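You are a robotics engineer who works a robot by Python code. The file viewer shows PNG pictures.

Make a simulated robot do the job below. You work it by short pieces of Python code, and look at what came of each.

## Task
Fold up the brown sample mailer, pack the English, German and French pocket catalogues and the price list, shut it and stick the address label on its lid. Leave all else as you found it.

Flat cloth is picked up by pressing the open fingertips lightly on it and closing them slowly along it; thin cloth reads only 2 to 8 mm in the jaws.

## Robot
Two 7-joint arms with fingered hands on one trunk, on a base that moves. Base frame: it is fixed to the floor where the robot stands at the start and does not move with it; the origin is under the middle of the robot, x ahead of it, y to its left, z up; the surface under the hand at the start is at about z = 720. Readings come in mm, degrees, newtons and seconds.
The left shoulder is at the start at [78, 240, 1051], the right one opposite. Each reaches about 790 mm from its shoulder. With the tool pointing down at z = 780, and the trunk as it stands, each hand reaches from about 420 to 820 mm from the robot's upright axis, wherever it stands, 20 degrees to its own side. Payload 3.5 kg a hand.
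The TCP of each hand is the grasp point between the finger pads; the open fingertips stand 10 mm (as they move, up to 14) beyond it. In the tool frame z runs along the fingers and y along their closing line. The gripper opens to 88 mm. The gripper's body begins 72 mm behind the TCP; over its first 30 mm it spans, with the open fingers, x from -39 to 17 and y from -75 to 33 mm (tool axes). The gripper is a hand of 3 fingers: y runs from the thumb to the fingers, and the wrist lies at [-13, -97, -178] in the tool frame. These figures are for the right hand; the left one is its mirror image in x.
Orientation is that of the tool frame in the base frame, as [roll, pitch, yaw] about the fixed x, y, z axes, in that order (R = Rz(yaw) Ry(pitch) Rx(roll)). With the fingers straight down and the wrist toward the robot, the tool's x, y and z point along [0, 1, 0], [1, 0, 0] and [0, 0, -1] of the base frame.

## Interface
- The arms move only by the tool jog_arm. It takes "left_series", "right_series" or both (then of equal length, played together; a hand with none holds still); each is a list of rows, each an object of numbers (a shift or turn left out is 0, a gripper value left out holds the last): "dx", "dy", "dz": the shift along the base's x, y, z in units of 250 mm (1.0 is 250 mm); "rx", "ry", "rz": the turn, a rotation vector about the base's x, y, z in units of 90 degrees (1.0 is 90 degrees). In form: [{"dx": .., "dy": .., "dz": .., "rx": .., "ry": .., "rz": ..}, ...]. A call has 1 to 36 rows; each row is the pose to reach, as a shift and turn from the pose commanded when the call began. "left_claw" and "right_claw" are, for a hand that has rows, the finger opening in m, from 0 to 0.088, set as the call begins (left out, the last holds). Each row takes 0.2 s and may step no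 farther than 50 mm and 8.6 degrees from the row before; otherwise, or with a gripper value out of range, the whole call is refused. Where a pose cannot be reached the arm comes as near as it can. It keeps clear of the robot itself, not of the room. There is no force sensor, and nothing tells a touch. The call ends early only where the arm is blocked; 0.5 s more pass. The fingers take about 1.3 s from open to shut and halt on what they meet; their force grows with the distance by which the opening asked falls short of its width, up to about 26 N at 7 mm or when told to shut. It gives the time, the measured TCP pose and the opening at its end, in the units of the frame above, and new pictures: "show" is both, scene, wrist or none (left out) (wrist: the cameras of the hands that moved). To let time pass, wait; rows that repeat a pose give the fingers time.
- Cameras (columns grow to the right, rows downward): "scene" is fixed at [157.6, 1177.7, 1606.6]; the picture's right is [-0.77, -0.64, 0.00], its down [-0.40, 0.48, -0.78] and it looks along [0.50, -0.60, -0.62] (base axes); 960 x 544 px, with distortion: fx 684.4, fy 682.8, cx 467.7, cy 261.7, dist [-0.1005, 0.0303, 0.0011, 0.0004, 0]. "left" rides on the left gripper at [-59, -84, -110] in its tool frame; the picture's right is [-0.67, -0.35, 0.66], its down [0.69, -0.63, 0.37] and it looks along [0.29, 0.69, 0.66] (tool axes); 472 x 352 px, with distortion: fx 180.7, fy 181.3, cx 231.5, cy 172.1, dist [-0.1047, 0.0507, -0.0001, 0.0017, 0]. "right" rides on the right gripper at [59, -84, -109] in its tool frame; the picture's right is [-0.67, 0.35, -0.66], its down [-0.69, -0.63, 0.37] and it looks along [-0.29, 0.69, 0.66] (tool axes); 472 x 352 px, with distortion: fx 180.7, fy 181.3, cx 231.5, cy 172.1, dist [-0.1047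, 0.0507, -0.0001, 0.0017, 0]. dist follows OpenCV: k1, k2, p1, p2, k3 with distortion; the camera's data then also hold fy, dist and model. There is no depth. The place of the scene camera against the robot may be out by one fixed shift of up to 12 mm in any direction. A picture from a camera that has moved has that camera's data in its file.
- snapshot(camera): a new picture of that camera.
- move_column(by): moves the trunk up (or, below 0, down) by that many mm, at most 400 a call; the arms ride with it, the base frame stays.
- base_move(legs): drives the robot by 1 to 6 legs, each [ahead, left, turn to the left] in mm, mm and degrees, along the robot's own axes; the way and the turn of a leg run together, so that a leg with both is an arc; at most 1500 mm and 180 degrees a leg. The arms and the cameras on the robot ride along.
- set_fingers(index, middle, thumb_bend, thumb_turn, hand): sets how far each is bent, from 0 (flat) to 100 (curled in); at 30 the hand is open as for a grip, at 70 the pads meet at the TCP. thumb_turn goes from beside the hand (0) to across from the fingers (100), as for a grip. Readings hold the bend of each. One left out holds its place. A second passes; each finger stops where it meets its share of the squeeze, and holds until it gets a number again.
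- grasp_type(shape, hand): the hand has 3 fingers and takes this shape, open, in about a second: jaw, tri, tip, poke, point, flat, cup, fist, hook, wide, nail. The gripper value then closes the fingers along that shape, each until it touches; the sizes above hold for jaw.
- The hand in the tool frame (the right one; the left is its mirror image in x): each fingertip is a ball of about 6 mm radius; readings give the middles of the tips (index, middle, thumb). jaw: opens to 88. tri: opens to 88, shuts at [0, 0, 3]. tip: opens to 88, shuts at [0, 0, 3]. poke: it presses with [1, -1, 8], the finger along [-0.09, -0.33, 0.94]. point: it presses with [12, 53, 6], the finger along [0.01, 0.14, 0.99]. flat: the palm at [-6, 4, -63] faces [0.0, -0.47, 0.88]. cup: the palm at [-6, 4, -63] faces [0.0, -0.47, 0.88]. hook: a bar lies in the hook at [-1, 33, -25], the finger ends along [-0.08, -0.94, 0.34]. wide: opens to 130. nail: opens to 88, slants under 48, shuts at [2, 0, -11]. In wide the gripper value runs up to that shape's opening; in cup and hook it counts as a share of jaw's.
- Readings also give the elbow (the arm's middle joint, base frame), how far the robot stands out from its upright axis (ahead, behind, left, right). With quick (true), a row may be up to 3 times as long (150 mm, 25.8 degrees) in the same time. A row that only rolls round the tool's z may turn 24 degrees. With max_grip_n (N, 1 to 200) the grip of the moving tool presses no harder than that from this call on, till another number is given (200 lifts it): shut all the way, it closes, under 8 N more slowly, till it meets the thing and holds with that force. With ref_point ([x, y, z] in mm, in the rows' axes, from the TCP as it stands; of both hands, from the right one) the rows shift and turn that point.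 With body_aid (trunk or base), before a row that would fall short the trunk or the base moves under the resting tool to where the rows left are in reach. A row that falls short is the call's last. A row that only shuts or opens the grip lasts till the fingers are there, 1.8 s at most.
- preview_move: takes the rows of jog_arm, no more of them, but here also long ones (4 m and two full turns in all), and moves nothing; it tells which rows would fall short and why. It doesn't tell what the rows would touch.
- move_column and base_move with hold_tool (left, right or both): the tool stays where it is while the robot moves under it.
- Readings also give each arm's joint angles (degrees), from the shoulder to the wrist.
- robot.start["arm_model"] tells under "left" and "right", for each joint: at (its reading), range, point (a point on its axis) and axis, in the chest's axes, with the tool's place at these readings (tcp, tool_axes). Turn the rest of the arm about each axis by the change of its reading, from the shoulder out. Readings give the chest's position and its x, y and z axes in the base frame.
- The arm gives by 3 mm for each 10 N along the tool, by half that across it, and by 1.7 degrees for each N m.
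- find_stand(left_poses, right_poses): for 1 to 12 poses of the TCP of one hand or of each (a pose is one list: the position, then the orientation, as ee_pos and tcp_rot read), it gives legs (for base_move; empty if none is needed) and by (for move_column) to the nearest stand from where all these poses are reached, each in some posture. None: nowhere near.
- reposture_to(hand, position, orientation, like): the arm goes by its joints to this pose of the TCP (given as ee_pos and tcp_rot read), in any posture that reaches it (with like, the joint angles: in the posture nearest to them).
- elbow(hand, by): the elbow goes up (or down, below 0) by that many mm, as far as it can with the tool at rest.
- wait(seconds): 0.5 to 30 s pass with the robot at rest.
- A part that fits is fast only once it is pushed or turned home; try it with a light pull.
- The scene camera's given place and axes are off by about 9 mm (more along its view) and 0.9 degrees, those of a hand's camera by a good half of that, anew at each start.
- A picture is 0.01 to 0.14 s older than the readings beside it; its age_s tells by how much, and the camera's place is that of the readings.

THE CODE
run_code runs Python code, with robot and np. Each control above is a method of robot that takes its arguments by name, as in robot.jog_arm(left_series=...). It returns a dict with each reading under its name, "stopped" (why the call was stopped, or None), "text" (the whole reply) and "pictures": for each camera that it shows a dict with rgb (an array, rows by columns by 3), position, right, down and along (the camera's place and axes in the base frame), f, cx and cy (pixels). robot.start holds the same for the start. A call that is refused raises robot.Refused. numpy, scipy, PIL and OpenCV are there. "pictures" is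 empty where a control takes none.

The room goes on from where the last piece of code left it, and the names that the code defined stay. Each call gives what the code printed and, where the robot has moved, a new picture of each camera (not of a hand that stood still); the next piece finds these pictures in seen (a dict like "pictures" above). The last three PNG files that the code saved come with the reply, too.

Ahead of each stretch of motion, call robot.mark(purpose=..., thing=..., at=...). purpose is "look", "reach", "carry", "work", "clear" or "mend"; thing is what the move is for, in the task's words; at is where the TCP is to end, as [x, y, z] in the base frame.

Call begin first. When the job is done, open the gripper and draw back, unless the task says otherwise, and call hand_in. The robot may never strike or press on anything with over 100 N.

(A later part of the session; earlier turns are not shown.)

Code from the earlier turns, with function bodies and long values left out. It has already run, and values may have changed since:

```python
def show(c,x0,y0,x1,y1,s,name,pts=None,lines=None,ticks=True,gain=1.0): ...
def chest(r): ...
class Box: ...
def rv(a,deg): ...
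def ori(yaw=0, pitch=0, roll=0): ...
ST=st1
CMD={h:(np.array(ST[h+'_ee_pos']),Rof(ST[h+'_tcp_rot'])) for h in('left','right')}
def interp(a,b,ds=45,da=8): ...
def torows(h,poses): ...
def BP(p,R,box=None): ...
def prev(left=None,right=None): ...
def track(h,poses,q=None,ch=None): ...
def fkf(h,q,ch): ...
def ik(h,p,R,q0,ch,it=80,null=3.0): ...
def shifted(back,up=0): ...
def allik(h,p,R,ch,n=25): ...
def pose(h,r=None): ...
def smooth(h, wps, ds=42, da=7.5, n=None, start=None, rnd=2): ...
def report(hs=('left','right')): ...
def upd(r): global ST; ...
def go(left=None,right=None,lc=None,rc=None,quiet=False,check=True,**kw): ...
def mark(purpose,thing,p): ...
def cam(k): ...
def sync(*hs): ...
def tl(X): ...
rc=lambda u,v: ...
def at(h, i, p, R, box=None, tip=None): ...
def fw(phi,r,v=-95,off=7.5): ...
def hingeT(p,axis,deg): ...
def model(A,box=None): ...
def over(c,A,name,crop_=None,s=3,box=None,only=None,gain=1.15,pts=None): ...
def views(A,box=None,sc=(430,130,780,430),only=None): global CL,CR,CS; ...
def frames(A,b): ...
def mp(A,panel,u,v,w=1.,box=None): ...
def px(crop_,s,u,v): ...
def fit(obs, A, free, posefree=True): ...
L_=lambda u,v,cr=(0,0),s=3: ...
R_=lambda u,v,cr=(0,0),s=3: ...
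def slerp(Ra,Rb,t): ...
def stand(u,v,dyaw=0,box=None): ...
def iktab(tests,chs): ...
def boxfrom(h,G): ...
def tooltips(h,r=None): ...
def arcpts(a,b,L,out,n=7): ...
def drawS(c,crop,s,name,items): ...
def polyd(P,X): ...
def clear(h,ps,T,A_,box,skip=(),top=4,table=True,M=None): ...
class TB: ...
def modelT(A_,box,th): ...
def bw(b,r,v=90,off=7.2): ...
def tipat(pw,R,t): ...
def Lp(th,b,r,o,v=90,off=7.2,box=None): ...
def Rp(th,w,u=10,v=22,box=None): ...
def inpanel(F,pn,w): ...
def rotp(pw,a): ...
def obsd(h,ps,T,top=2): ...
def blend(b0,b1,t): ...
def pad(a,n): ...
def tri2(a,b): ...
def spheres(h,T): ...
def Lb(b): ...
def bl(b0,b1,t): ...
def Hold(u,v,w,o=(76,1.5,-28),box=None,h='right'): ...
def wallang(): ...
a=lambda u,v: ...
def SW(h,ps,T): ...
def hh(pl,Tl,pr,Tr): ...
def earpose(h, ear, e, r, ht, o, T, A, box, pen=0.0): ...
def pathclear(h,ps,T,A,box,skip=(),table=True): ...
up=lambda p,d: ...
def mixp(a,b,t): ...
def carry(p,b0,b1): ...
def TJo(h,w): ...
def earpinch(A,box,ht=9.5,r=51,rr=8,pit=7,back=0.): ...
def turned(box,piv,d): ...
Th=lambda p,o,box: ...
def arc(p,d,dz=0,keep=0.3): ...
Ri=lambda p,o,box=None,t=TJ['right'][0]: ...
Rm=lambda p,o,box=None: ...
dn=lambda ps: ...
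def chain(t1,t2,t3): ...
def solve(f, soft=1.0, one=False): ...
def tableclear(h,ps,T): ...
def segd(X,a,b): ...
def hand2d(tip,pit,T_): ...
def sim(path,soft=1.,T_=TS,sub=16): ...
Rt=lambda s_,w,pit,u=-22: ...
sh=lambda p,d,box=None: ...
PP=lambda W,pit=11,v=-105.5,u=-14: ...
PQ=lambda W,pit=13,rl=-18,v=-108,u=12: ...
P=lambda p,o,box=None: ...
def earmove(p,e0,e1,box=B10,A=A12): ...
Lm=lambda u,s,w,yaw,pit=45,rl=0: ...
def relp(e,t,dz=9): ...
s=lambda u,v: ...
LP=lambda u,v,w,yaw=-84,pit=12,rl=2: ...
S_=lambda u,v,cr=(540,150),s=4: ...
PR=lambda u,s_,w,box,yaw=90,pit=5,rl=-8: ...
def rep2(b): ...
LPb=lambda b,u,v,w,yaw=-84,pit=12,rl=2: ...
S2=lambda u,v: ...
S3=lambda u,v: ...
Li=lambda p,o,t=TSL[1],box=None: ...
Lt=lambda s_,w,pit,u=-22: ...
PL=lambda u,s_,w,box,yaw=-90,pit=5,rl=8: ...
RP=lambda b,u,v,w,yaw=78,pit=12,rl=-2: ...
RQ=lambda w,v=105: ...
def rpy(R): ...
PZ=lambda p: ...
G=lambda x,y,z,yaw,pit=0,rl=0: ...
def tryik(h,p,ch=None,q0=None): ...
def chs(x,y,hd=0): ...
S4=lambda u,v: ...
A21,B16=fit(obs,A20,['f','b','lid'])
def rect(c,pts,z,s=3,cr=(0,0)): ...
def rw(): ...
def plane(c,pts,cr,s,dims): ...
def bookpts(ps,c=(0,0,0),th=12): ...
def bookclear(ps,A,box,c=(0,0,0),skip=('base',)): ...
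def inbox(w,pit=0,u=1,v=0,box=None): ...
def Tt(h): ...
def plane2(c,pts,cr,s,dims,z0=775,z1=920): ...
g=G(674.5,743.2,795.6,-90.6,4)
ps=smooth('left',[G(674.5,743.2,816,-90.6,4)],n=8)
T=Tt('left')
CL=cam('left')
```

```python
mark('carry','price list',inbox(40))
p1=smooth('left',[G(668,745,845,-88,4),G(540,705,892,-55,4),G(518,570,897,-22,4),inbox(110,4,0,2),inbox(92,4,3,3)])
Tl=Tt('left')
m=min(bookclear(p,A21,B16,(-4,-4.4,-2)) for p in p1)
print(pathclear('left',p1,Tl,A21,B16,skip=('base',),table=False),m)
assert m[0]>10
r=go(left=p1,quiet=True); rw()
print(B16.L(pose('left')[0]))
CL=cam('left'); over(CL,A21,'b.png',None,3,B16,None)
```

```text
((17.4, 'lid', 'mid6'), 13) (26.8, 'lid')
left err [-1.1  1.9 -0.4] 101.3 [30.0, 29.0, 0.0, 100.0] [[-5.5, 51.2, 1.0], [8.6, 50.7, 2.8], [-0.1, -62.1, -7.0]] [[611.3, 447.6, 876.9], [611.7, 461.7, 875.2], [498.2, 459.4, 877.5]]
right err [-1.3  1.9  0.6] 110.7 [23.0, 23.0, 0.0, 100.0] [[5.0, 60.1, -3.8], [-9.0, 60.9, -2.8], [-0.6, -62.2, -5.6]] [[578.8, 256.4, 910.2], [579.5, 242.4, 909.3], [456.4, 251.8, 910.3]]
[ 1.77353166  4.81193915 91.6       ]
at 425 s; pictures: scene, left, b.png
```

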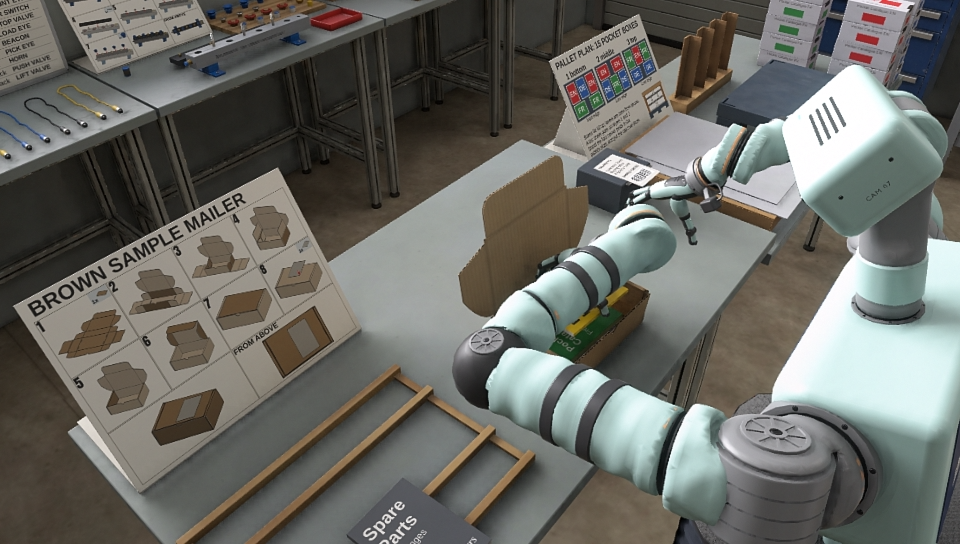

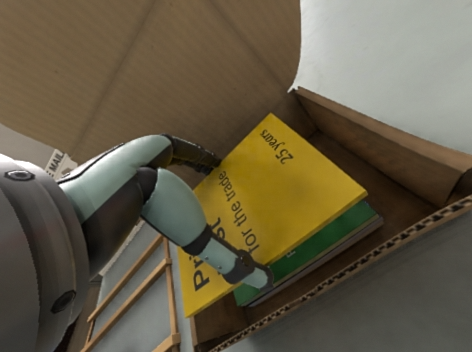

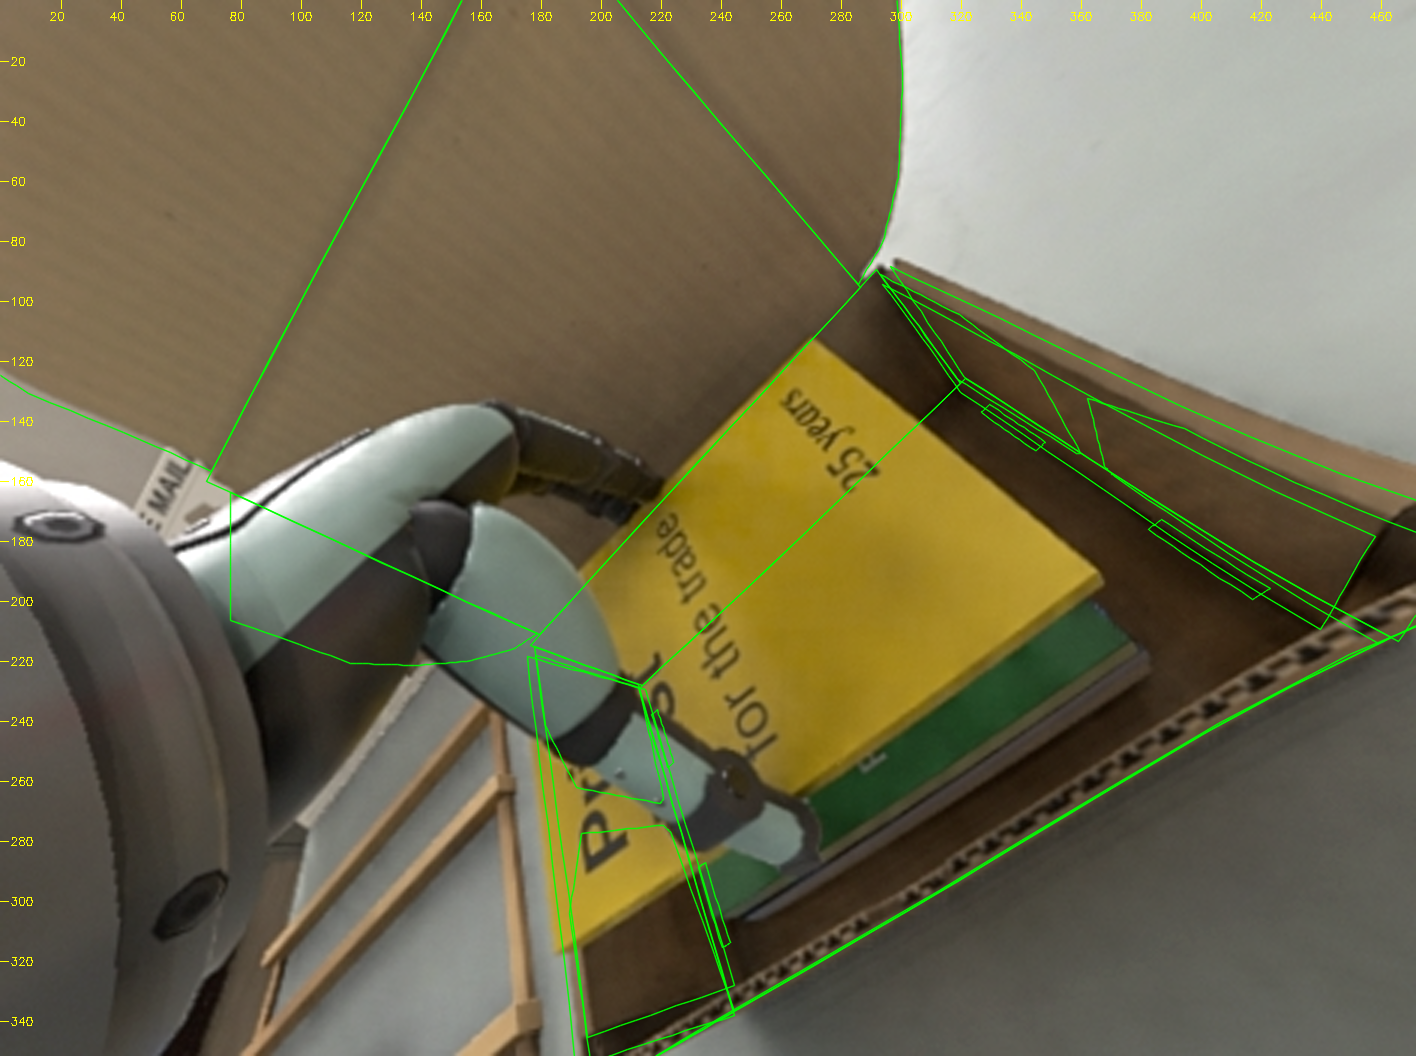

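```python
pl=smooth('left',[inbox(40,4,3.5,3)],ds=26)
r=go(left=pl,quiet=True); rw(); print(B16.L(pose('left')[0]))
mark('clear','price list',inbox(100,0,0,0))
r=go(left=[pl[-1]],lc=111,quiet=True,max_grip_n=200); rw()
print(B16.L(pose('left')[0]))
CL=cam('left'); over(CL,A21,'b.png',None,3,B16,None)
```

```text
left err [ 0.2  2.1 -0.9] 101.3 [30.0, 30.0, 0.0, 100.0] [[-4.8, 51.7, 1.9], [8.6, 50.7, 2.8], [0.2, -63.1, -6.3]] [[613.6, 448.4, 823.7], [613.5, 461.9, 822.8], [499.0, 460.0, 824.1]]
right err [-0.9  0.7  1.1] 110.7 [23.0, 23.0, 0.0, 100.0] [[5.0, 60.1, -3.8], [-9.0, 60.9, -2.8], [-0.6, -62.2, -5.6]] [[579.2, 255.2, 910.7], [579.9, 241.2, 909.7], [456.8, 250.6, 910.8]]
[ 3.5600222   5.10934719 39.1       ]
left err [-0.   2.3 -1.2] 107.4 [21.0, 23.0, 0.0, 100.0] [[-5.2, 60.2, -3.0], [8.6, 60.9, -3.2], [-0.1, -63.9, -7.7]] [[621.6, 447.8, 828.6], [623.0, 461.6, 829.0], [497.9, 459.9, 825.4]]
right err [-1.   0.7  1.2] 110.7 [23.0, 23.0, 0.0, 100.0] [[5.0, 60.1, -3.8], [-9.0, 60.9, -2.8], [-0.6, -62.2, -5.6]] [[579.1, 255.2, 910.8], [579.8, 241.2, 909.8], [456.7, 250.6, 910.9]]
[ 3.34946116  5.29819648 38.8       ]
at 428 s; pictures: scene, left, b.png
```

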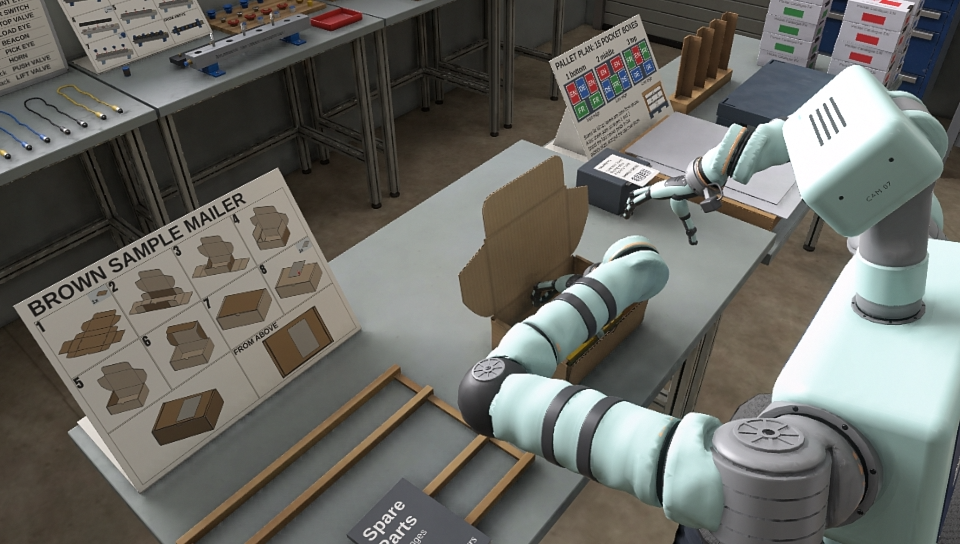

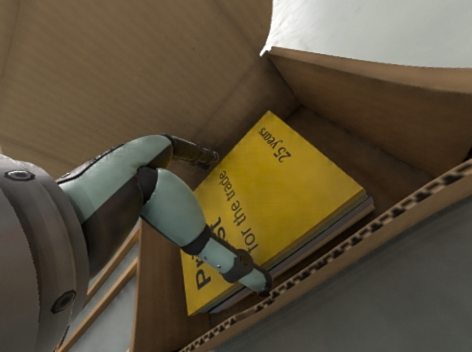

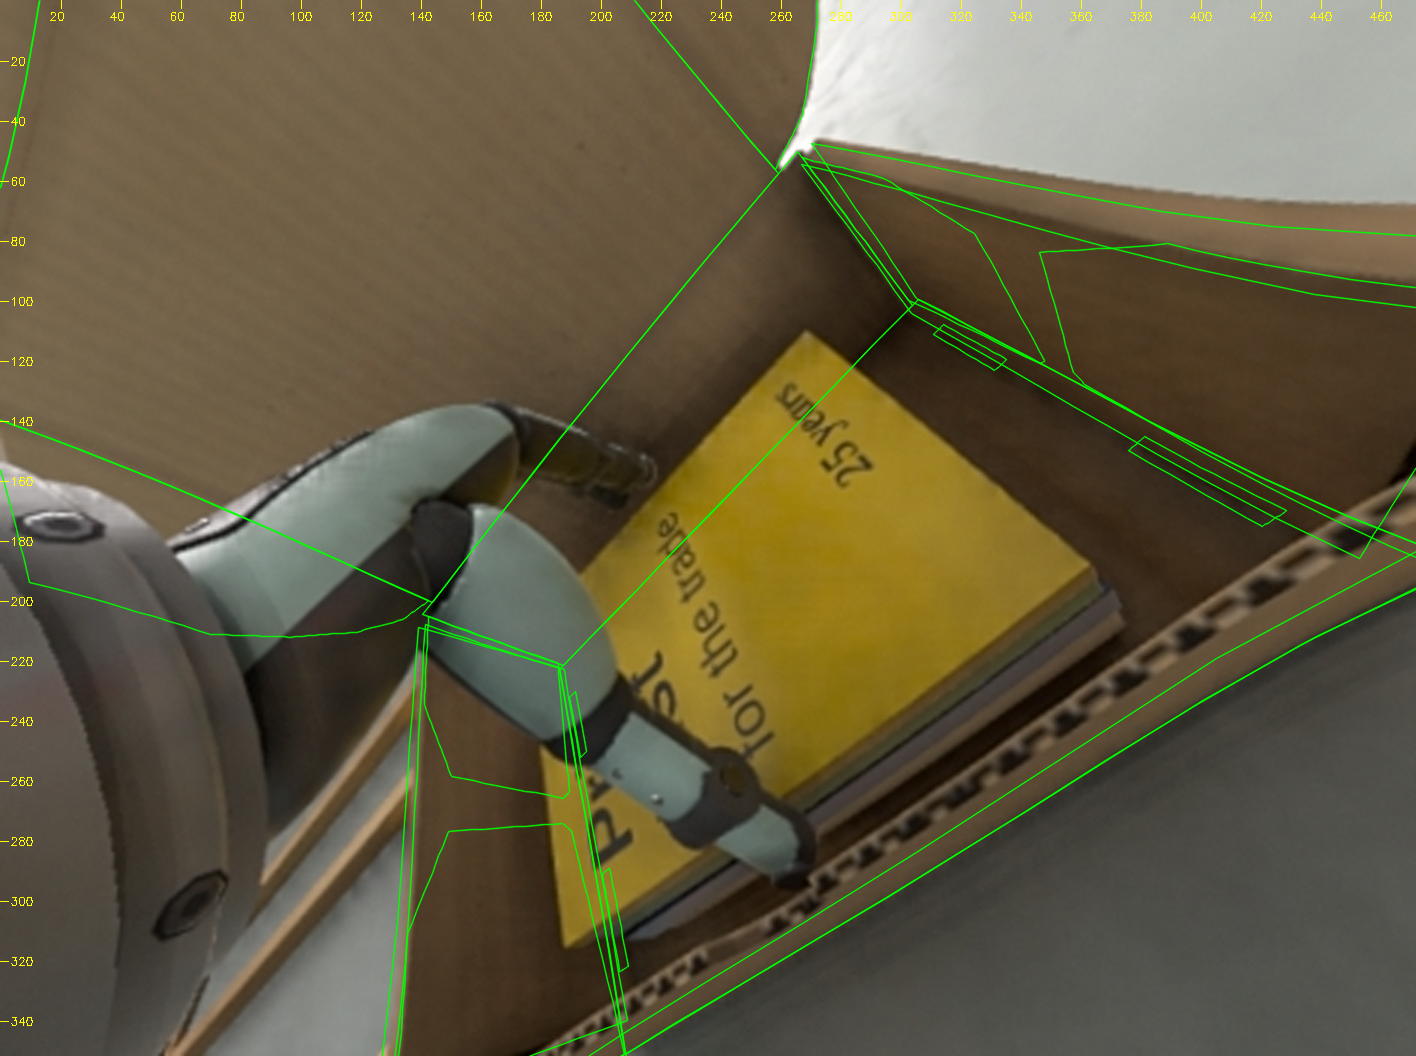

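```python
print(chest(ST)); print([ (j['range']) for j in robot.start['arm_model']['left']['joints']] if 'joints' in robot.start['arm_model']['left'] else robot.start['arm_model']['left'])
print([ (j['range']) for j in robot.start['arm_model']['right']['joints']] if 'joints' in robot.start['arm_model']['right'] else '')
print({k:v for k,v in ST.items() if k not in('pictures','text')})
```

```text
(array([ 116.9,  513.4, 1055.4]), array([[ 0.9649,  0.003 ,  0.2626],
       [-0.0026,  1.    , -0.0021],
       [-0.2626,  0.0013,  0.9649]]))
{'at': [-29.33, 79.99, 75.43, 129.04, 123.77, -100.77, 56.4], 'range': [[-66.0, 170.0], [-23.0, 147.0], [-147.0, 147.0], [2.0, 144.0], [-164.0, 164.0], [-164.0, 164.0], [-172.0, 172.0]], 'point': [[37.3, 172.7, 0.8], [27.5, 239.3, 3.2], [7.3, 326.7, -7.5], [-21.4, 537.5, -11.3], [43.5, 524.6, 58.2], [167.4, 442.0, 183.1], [210.9, 442.0, 149.4]], 'axis': [[0.0008, -0.9553, -0.2958], [0.8729, 0.1449, -0.4658], [0.2237, -0.9675, 0.1181], [0.7357, 0.0881, -0.6715], [-0.6374, 0.4251, -0.6426], [-0.8377, -0.4782, -0.2638], [-0.7902, 0.0003, 0.6128]], 'slides': [False, False, False, False, False, False, False], 'tcp': [307.5, 429.3, 36.9], 'tool_axes': [[0.001, 1.0, 0.0008], [0.965, -0.0012, 0.2623], [0.2623, 0.0005, -0.965]]}

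{'stopped': None, 't': 427.7, 'left_ee_pos': [562.1, 456.4, 821.8], 'left_tcp_rot': [176.3, -0.4, 86.8], 'left_gripper_width': 107.4, 'left_shape': 'wide', 'left_bend': [21.0, 23.0, 0.0, 100.0], 'left_fingertips': [[-5.2, 60.2, -3.0], [8.6, 60.9, -3.2], [-0.1, -63.9, -7.7]], 'left_joint angles': [87.2, 24.5, -70.1, 107.6, 75.7, -120.9, 132.2], 'left_elbow': [467.8, 759.1, 978.7], 'right_ee_pos': [519.0, 250.7, 906.2], 'right_tcp_rot': [179.2, -0.1, 89.5], 'right_gripper_width': 110.7, 'right_shape': 'wide', 'right_bend': [23.0, 23.0, 0.0, 100.0], 'right_fingertips': [[5.0, 60.1, -3.8], [-9.0, 60.9, -2.8], [-0.6, -62.2, -5.6]], 'right_joint angles': [59.6, 93.8, -36.2, 141.0, 88.9, -87.9, 96.9], 'right_elbow': [266.3, -4.8, 1089.8], "left joints allow a turn about the tool's z of": [190.0, -30.0], 'trunk travel left (down, up)': [-139.0, 315.0], 'robot x, y, heading': [65.5, 516.5, -0.1], 'stands out': [570.0, 258.0, 316.0, 587.0], 'chest position': [116.9, 513.4, 1055.4], 'chest axes': [[0.9649, -0.0026, -0.2626], [0.003, 1.0, 0.0013], [0.2626, -0.0021, 0.9649]]}
at 428 s; pictures: none, as the robot has not moved
```

```python
FT=np.array([0,0.883,0.47]);NT=np.array([0,-0.47,0.883])
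TIPF={'left':np.array([2,89,-16.]),'right':np.array([-2,89,-16.])}
def flatR(h,psi,iota,pron=0):
    # fingers point ahead turned inward by psi, down by iota; palm faces inward, pron turns it down
    s=1 if h=='left' else -1
    c=np.radians
    f=np.array([np.cos(c(iota))*np.cos(c(psi)),-s*np.cos(c(iota))*np.sin(c(psi)),-np.sin(c(iota))])
    n=np.array([-np.sin(c(psi)),-s*np.cos(c(psi)),0]); d=np.cross(f,n); d*=-np.sign(d[2])
    n=n*np.cos(c(pron))+d*np.sin(c(pron))
    y=FT[1]*f+NT[1]*n; z=FT[2]*f+NT[2]*n; y/=np.linalg.norm(y); z/=np.linalg.norm(z)
    return np.array([np.cross(y,z),y,z]).T
def FP(h,b,p,psi,iota,pron=0): return tipat(b.W(p),b.R@flatR(h,psi,iota,pron),TIPF[h])
def seqik(h,ps,ch,q0):
    out=[];q=q0
    for p in ps:
        q,e,pts=ik(h,p[0],p[1],q,ch); out.append((q.round().astype(int).tolist(),round(e,1)))
    return out
def keyp(h,io1,io2):
    s=1 if h=='left' else -1
    return [FP(h,B16,(118,s*158,160),30,io1),FP(h,B16,(40,s*102,163),30,io1),FP(h,B16,(-22,s*102,97),30,io2)]
cur=chest(ST)
def chat(dx,dy,dz=0): return (cur[0]+[dx,dy,dz],cur[1])
for dx,dy in((0,0),(-60,-65),(-120,-65),(-180,-65)):
  for io in((45,30),(35,20),(55,45)):
    print(dx,dy,io)
    for h in('left','right'):
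        print('  ',h,seqik(h,keyp(h,*io),chat(dx,dy),ST[h+'_joint angles']))
```

```text
0 0 (45, 30)
   left [([80, 69, -50, 108, 117, -60, 116], np.float64(0.1)), ([91, 72, -61, 127, 102, -50, 139], np.float64(0.2)), ([27, 19, -9, 142, 83, -99, 124], np.float64(4.8))]
   right [([56, 82, -25, 109, 128, -66, 106], np.float64(0.1)), ([67, 94, -40, 131, 118, -48, 119], np.float64(0.1)), ([9, 70, -1, 142, 93, -45, 106], np.float64(13.3))]
0 0 (35, 20)
   left [([70, 70, -44, 113, 107, -48, 110], np.float64(0.1)), ([67, 66, -39, 132, 87, -56, 140], np.float64(0.2)), ([17, 17, -8, 142, 77, -83, 103], np.float64(3.6))]
   right [([40, 77, -11, 114, 121, -59, 99], np.float64(0.1)), ([45, 94, -24, 135, 106, -36, 114], np.float64(0.1)), ([1, 63, -1, 142, 88, -35, 90], np.float64(9.9))]
0 0 (55, 45)
   left [([89, 65, -55, 100, 127, -72, 122], np.float64(0.1)), ([101, 69, -68, 119, 118, -58, 138], np.float64(0.1)), ([61, 63, -40, 140, 86, -66, 151], np.float64(0.3))]
   right [([73, 82, -41, 103, 136, -76, 113], np.float64(0.1)), ([83, 90, -53, 124, 129, -61, 125], np.float64(0.1)), ([27, 76, -6, 142, 102, -64, 131], np.float64(2.9))]
-60 -65 (45, 30)
   left [([72, 61, -33, 89, 125, -79, 105], np.float64(0.1)), ([79, 74, -50, 113, 119, -57, 116], np.float64(0.1)), ([40, 72, -29, 132, 87, -39, 112], np.float64(0.1))]
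   right [([74, 69, -41, 99, 120, -67, 112], np.float64(0.1)), ([86, 77, -58, 119, 108, -51, 130], np.float64(0.1)), ([31, 49, -14, 137, 78, -68, 126], np.float64(0.2))]
-60 -65 (35, 20)
   left [([61, 59, -23, 95, 118, -70, 98], np.float64(0.1)), ([69, 76, -43, 118, 109, -45, 110], np.float64(0.1)), ([28, 64, -22, 131, 83, -33, 98], np.float64(0.1))]
   right [([62, 69, -32, 104, 112, -56, 105], np.float64(0.1)), ([69, 75, -44, 125, 93, -46, 130], np.float64(0.2)), ([21, 40, -10, 137, 72, -60, 109], np.float64(0.2))]
-60 -65 (55, 45)
   left [([83, 60, -42, 81, 132, -89, 112], np.float64(0.1)), ([89, 71, -55, 106, 128, -70, 122], np.float64(0.1)), ([70, 81, -53, 128, 103, -44, 120], np.float64(0.1))]
   right [([84, 66, -48, 90, 128, -79, 118], np.float64(0.1)), ([94, 73, -62, 111, 121, -63, 132], np.float64(0.1)), ([63, 74, -43, 133, 89, -55, 142], np.float64(0.2))]
-120 -65 (45, 30)
   left [([77, 47, -24, 69, 120, -92, 101], np.float64(0.1)), ([78, 62, -42, 97, 120, -69, 112], np.float64(0.1)), ([51, 69, -36, 119, 97, -39, 101], np.float64(0.1))]
   right [([76, 55, -33, 80, 118, -79, 108], np.float64(0.1)), ([83, 67, -52, 104, 113, -59, 122], np.float64(0.1)), ([41, 52, -20, 124, 81, -60, 120], np.float64(0.1))]
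-120 -65 (35, 20)
   left [([67, 46, -16, 77, 115, -84, 93], np.float64(0.1)), ([67, 62, -35, 103, 112, -59, 105], np.float64(0.1)), ([39, 62, -27, 119, 94, -34, 88], np.float64(0.0))]
   right [([66, 54, -24, 88, 111, -70, 101], np.float64(0.1)), ([74, 69, -47, 110, 100, -48, 118], np.float64(0.1)), ([31, 42, -14, 125, 76, -55, 105], np.float64(0.1))]
-120 -65 (55, 45)
   left [([86, 45, -30, 58, 125, -103, 108], np.float64(0.1)), ([87, 60, -49, 89, 128, -81, 118], np.float64(0.1)), ([70, 72, -49, 114, 110, -52, 112], np.float64(0.1))]
   right [([85, 52, -39, 70, 125, -91, 114], np.float64(0.1)), ([91, 63, -56, 95, 123, -72, 126], np.float64(0.1)), ([73, 72, -54, 120, 96, -49, 131], np.float64(0.1))]
-180 -65 (45, 30)
   left [([88, 28, 5, 38, 96, -108, 89], np.float64(0.1)), ([78, 49, -32, 78, 118, -83, 107], np.float64(0.1)), ([51, 54, -26, 104, 102, -55, 94], np.float64(0.0))]
   right [([81, 38, -16, 57, 108, -95, 101], np.float64(0.1)), ([81, 54, -41, 87, 113, -72, 116], np.float64(0.1)), ([52, 55, -30, 111, 86, -51, 112], np.float64(0.1))]
-180 -65 (35, 20)
   left [([78, 31, 1, 51, 102, -97, 84], np.float64(0.1)), ([69, 48, -25, 85, 111, -74, 100], np.float64(0.1)), ([42, 45, -17, 104, 99, -53, 82], np.float64(0.0))]
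   right [([72, 38, -12, 67, 104, -84, 93], np.float64(0.1)), ([71, 55, -35, 94, 104, -61, 110], np.float64(0.1)), ([41, 46, -21, 112, 81, -47, 98], np.float64(0.1))]
-180 -65 (55, 45)
   left [([107, 27, 30, 4, 59, -105, 79], np.float64(9.2)), ([110, 22, 39, 4, 57, -118, 89], np.float64(49.7)), ([100, 22, 43, 4, 65, -120, 73], np.float64(113.0))]
   right [([91, 31, -9, 40, 103, -110, 105], np.float64(0.1)), ([89, 51, -45, 76, 121, -84, 121], np.float64(0.1)), ([74, 63, -51, 105, 103, -55, 120], np.float64(0.1))]
at 428 s; pictures: none, as the robot has not moved
```

```python
pl=smooth('left',[inbox(55,4,1.5,3),inbox(120,4,-4,25)])
print(pathclear('left',pl,Tt('left'),A21,B16,skip=('base',),table=False))
r=go(left=pl,quiet=True); rw()
CS=cam('scene'); over(CS,A21,'a.png',(430,130,780,430),4,B16,None)
```

```text
((7.8, 'f', 'th7'), 0)
left err [0.6 1.6 1.1] 106.0 [19.0, 22.0, 0.0, 100.0] [[-4.5, 61.9, -2.9], [8.6, 60.9, -3.2], [0.1, -63.4, -6.7]] [[617.6, 470.0, 911.1], [617.3, 483.2, 911.4], [492.8, 481.9, 906.6]]
right err [-0.8  0.7  0.9] 110.7 [23.0, 23.0, 0.0, 100.0] [[5.0, 60.1, -3.8], [-9.0, 60.9, -2.8], [-0.6, -62.2, -5.6]] [[579.3, 255.2, 910.5], [580.0, 241.2, 909.4], [456.9, 250.6, 910.7]]
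at 429 s; pictures: scene, left, a.png
```

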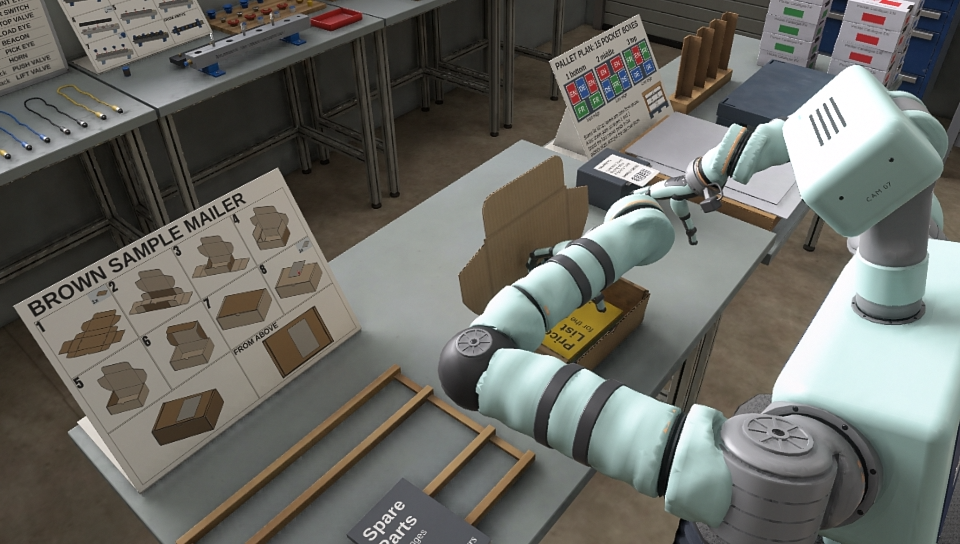

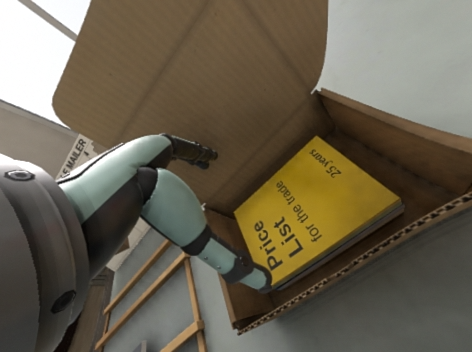

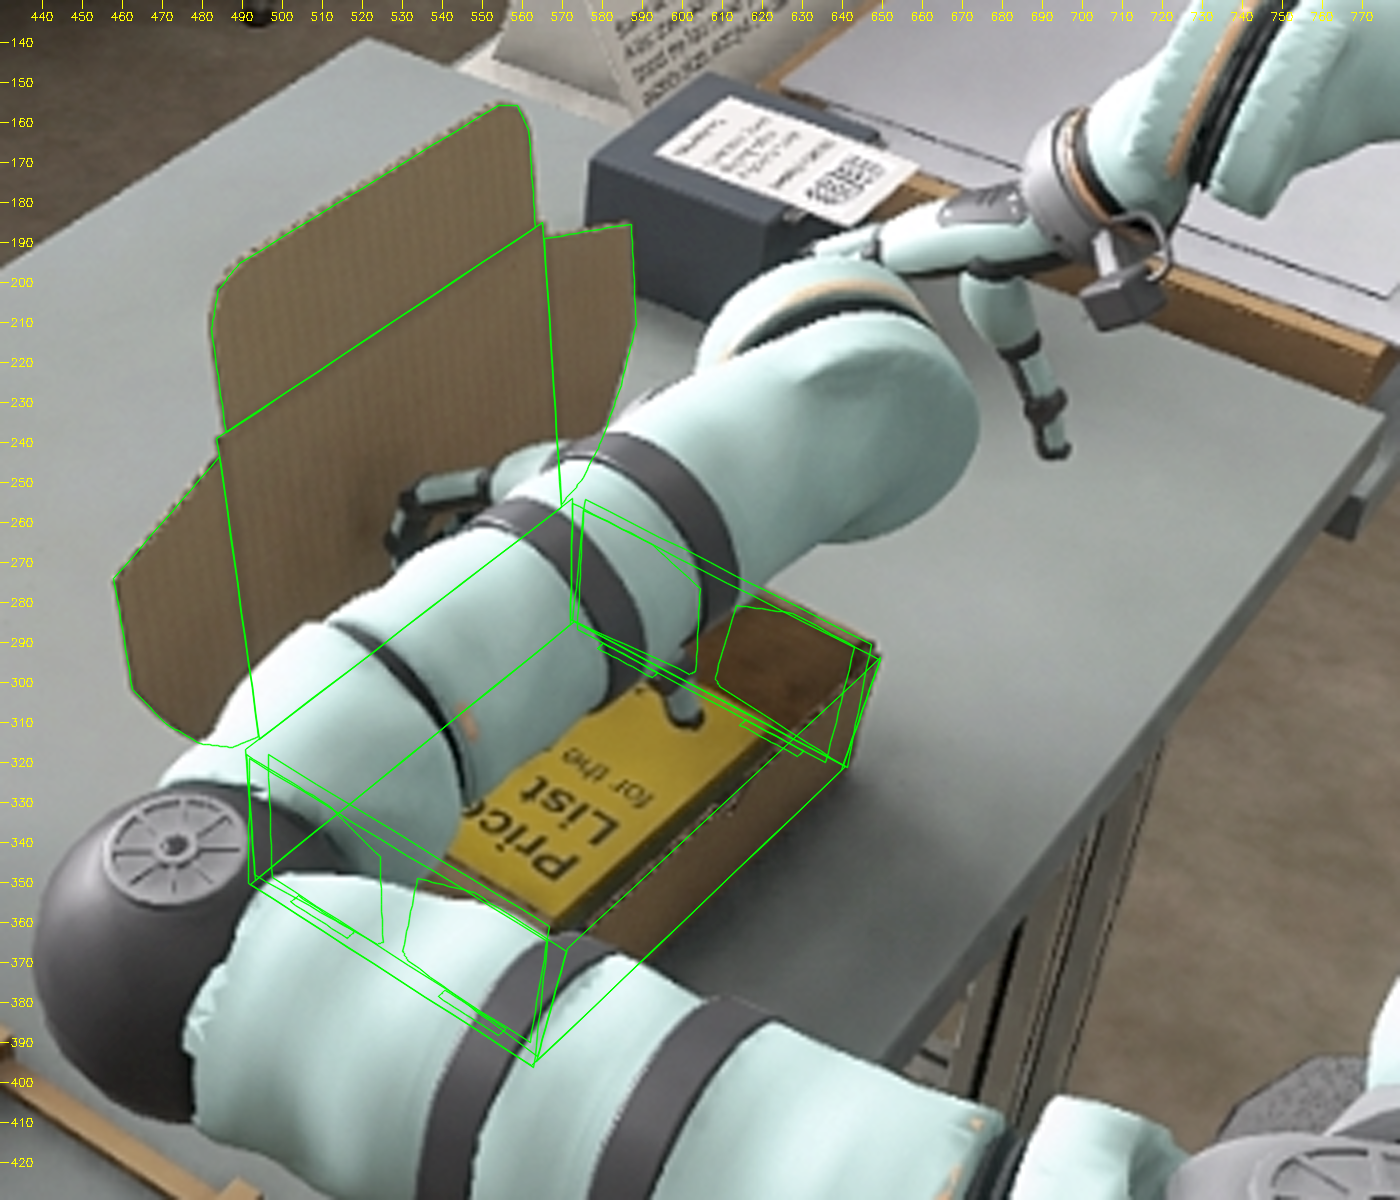

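```python
def basego(legs):
    b0=np.array(ST['robot x, y, heading']); r=upd(robot.base_move(legs=legs)); b1=np.array(ST['robot x, y, heading'])
    R=rv([0,0,1],b1[2]-b0[2])
    for h in CMD: CMD[h]=(np.array([b1[0],b1[1],0])+R@(CMD[h][0]-[b0[0],b0[1],0]),R@CMD[h][1])
    print(b1,r['stopped']); return r
mark('reach','lid flaps of the brown sample mailer',FP('left',B16,(118,165,160),30,45))
basego([[-100,-65,0]]); rw()
for h in('left','right'): r=upd(robot.set_fingers(index=0,middle=0,thumb_bend=0,thumb_turn=0,hand=h))
rw()
CS=cam('scene'); show(CS,430,130,780,430,4,'a.png')
```

```text
[-39.5 450.2  -0.2] None
left err [4.3 5.1 0.4] 104.5 [19.0, 22.0, 0.0, 100.0] [[-4.5, 61.9, -2.9], [8.6, 60.9, -3.2], [0.1, -61.3, -4.6]] [[516.3, 406.3, 910.3], [516.1, 419.4, 910.6], [393.7, 418.0, 904.0]]
right err [2.7 5.1 0.8] 110.7 [23.0, 23.0, 0.0, 100.0] [[5.0, 60.1, -3.8], [-9.0, 60.9, -2.8], [-0.6, -62.2, -5.6]] [[477.3, 192.7, 910.0], [478.0, 178.7, 909.0], [355.0, 187.7, 911.0]]
left err [3.9 5.  0.8] 138.4 [0.0, 0.0, 1.0, 14.0] [[-10.5, 80.7, -20.3], [9.9, 89.3, -17.9], [-86.9, -43.5, -64.6]] [[533.2, 399.1, 929.2], [543.1, 419.0, 927.5], [402.2, 329.9, 964.9]]
right err [2.8 5.3 1.1] 133.4 [1.0, 0.0, 11.0, 44.0] [[9.6, 80.4, -20.1], [-9.2, 89.7, -16.0], [64.8, -57.7, -28.4]] [[497.6, 197.4, 926.8], [506.8, 178.5, 922.7], [359.7, 253.3, 934.1]]
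at 434 s; pictures: scene, right, left, a.png
```

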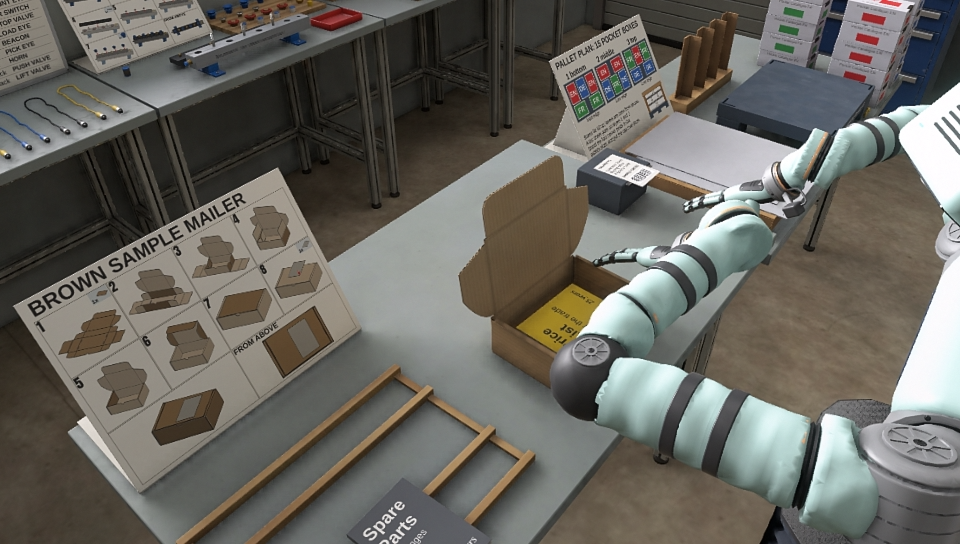

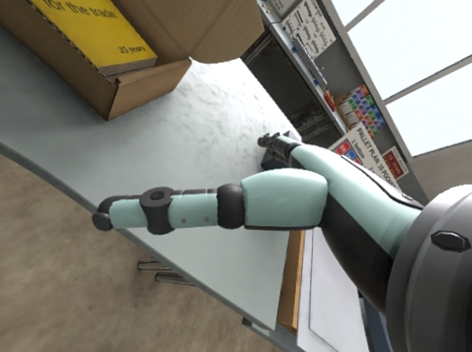

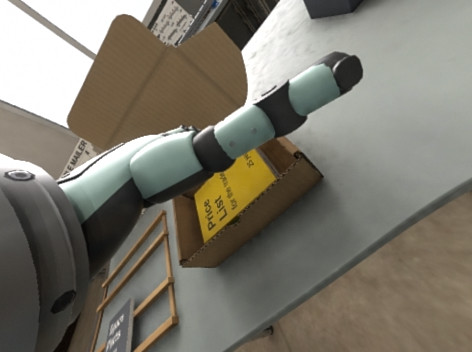

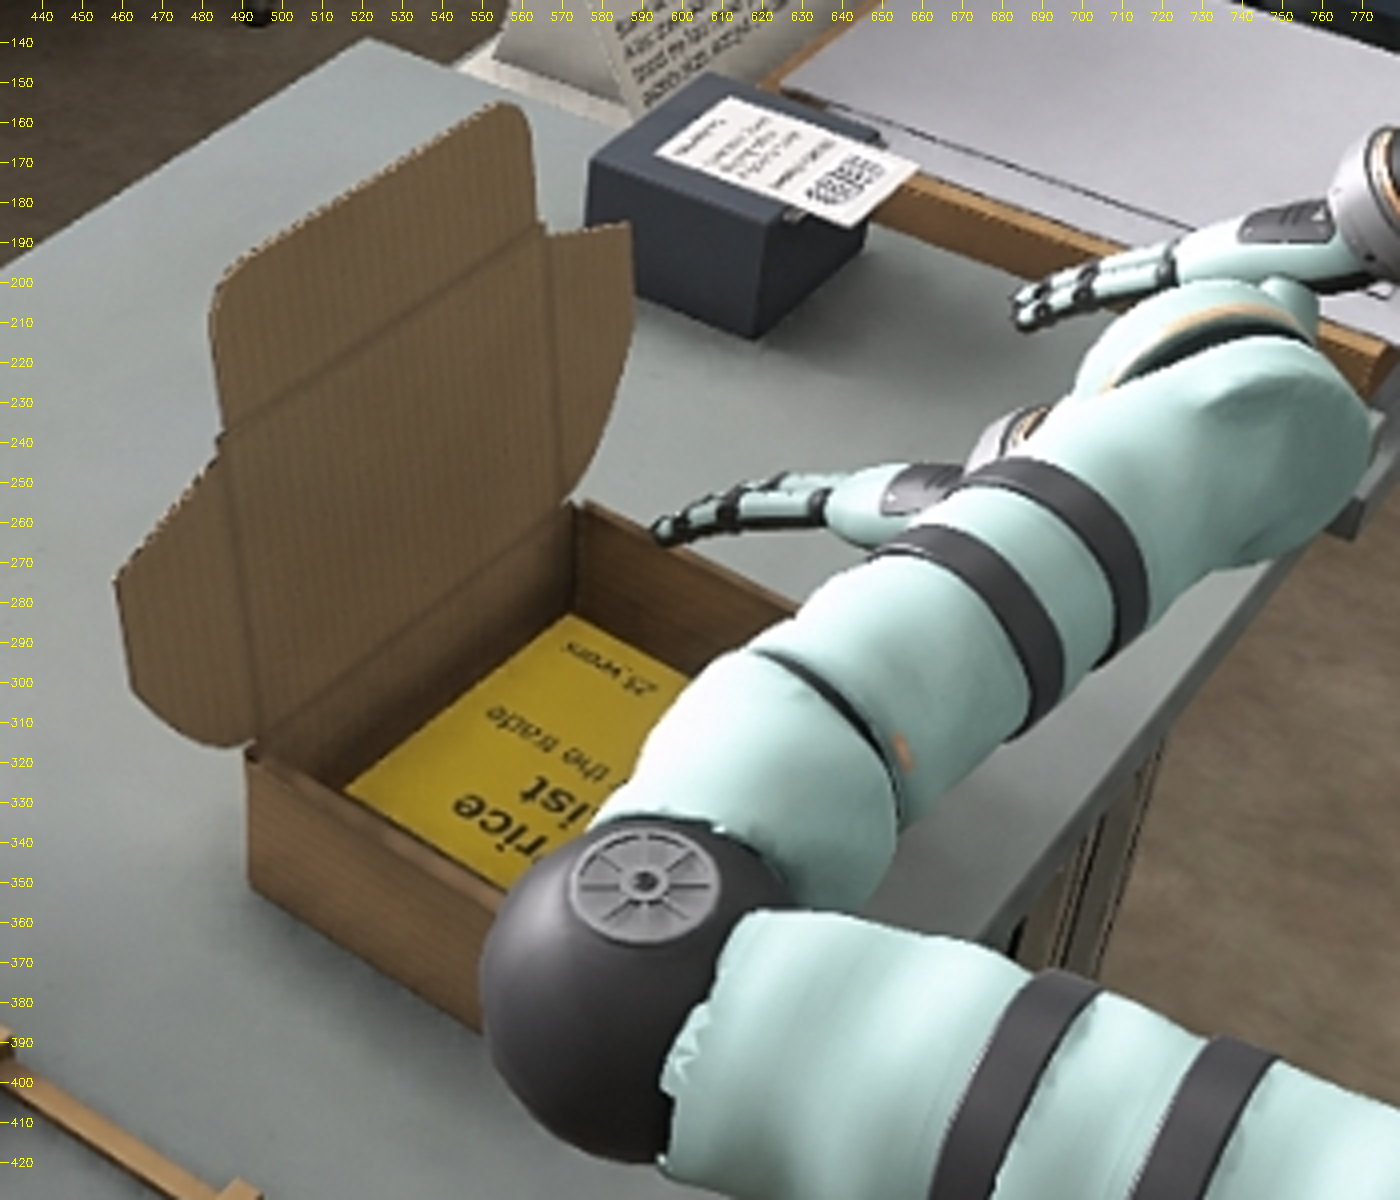

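```python
r=robot.snapshot(camera='left'); print({k:v for k,v in r.items() if k not in('pictures','text')})
views(A21,B16)
```

```text
{'stopped': None, 'taken': ''}
at 434 s; pictures: a.png, b.png, c.png
```

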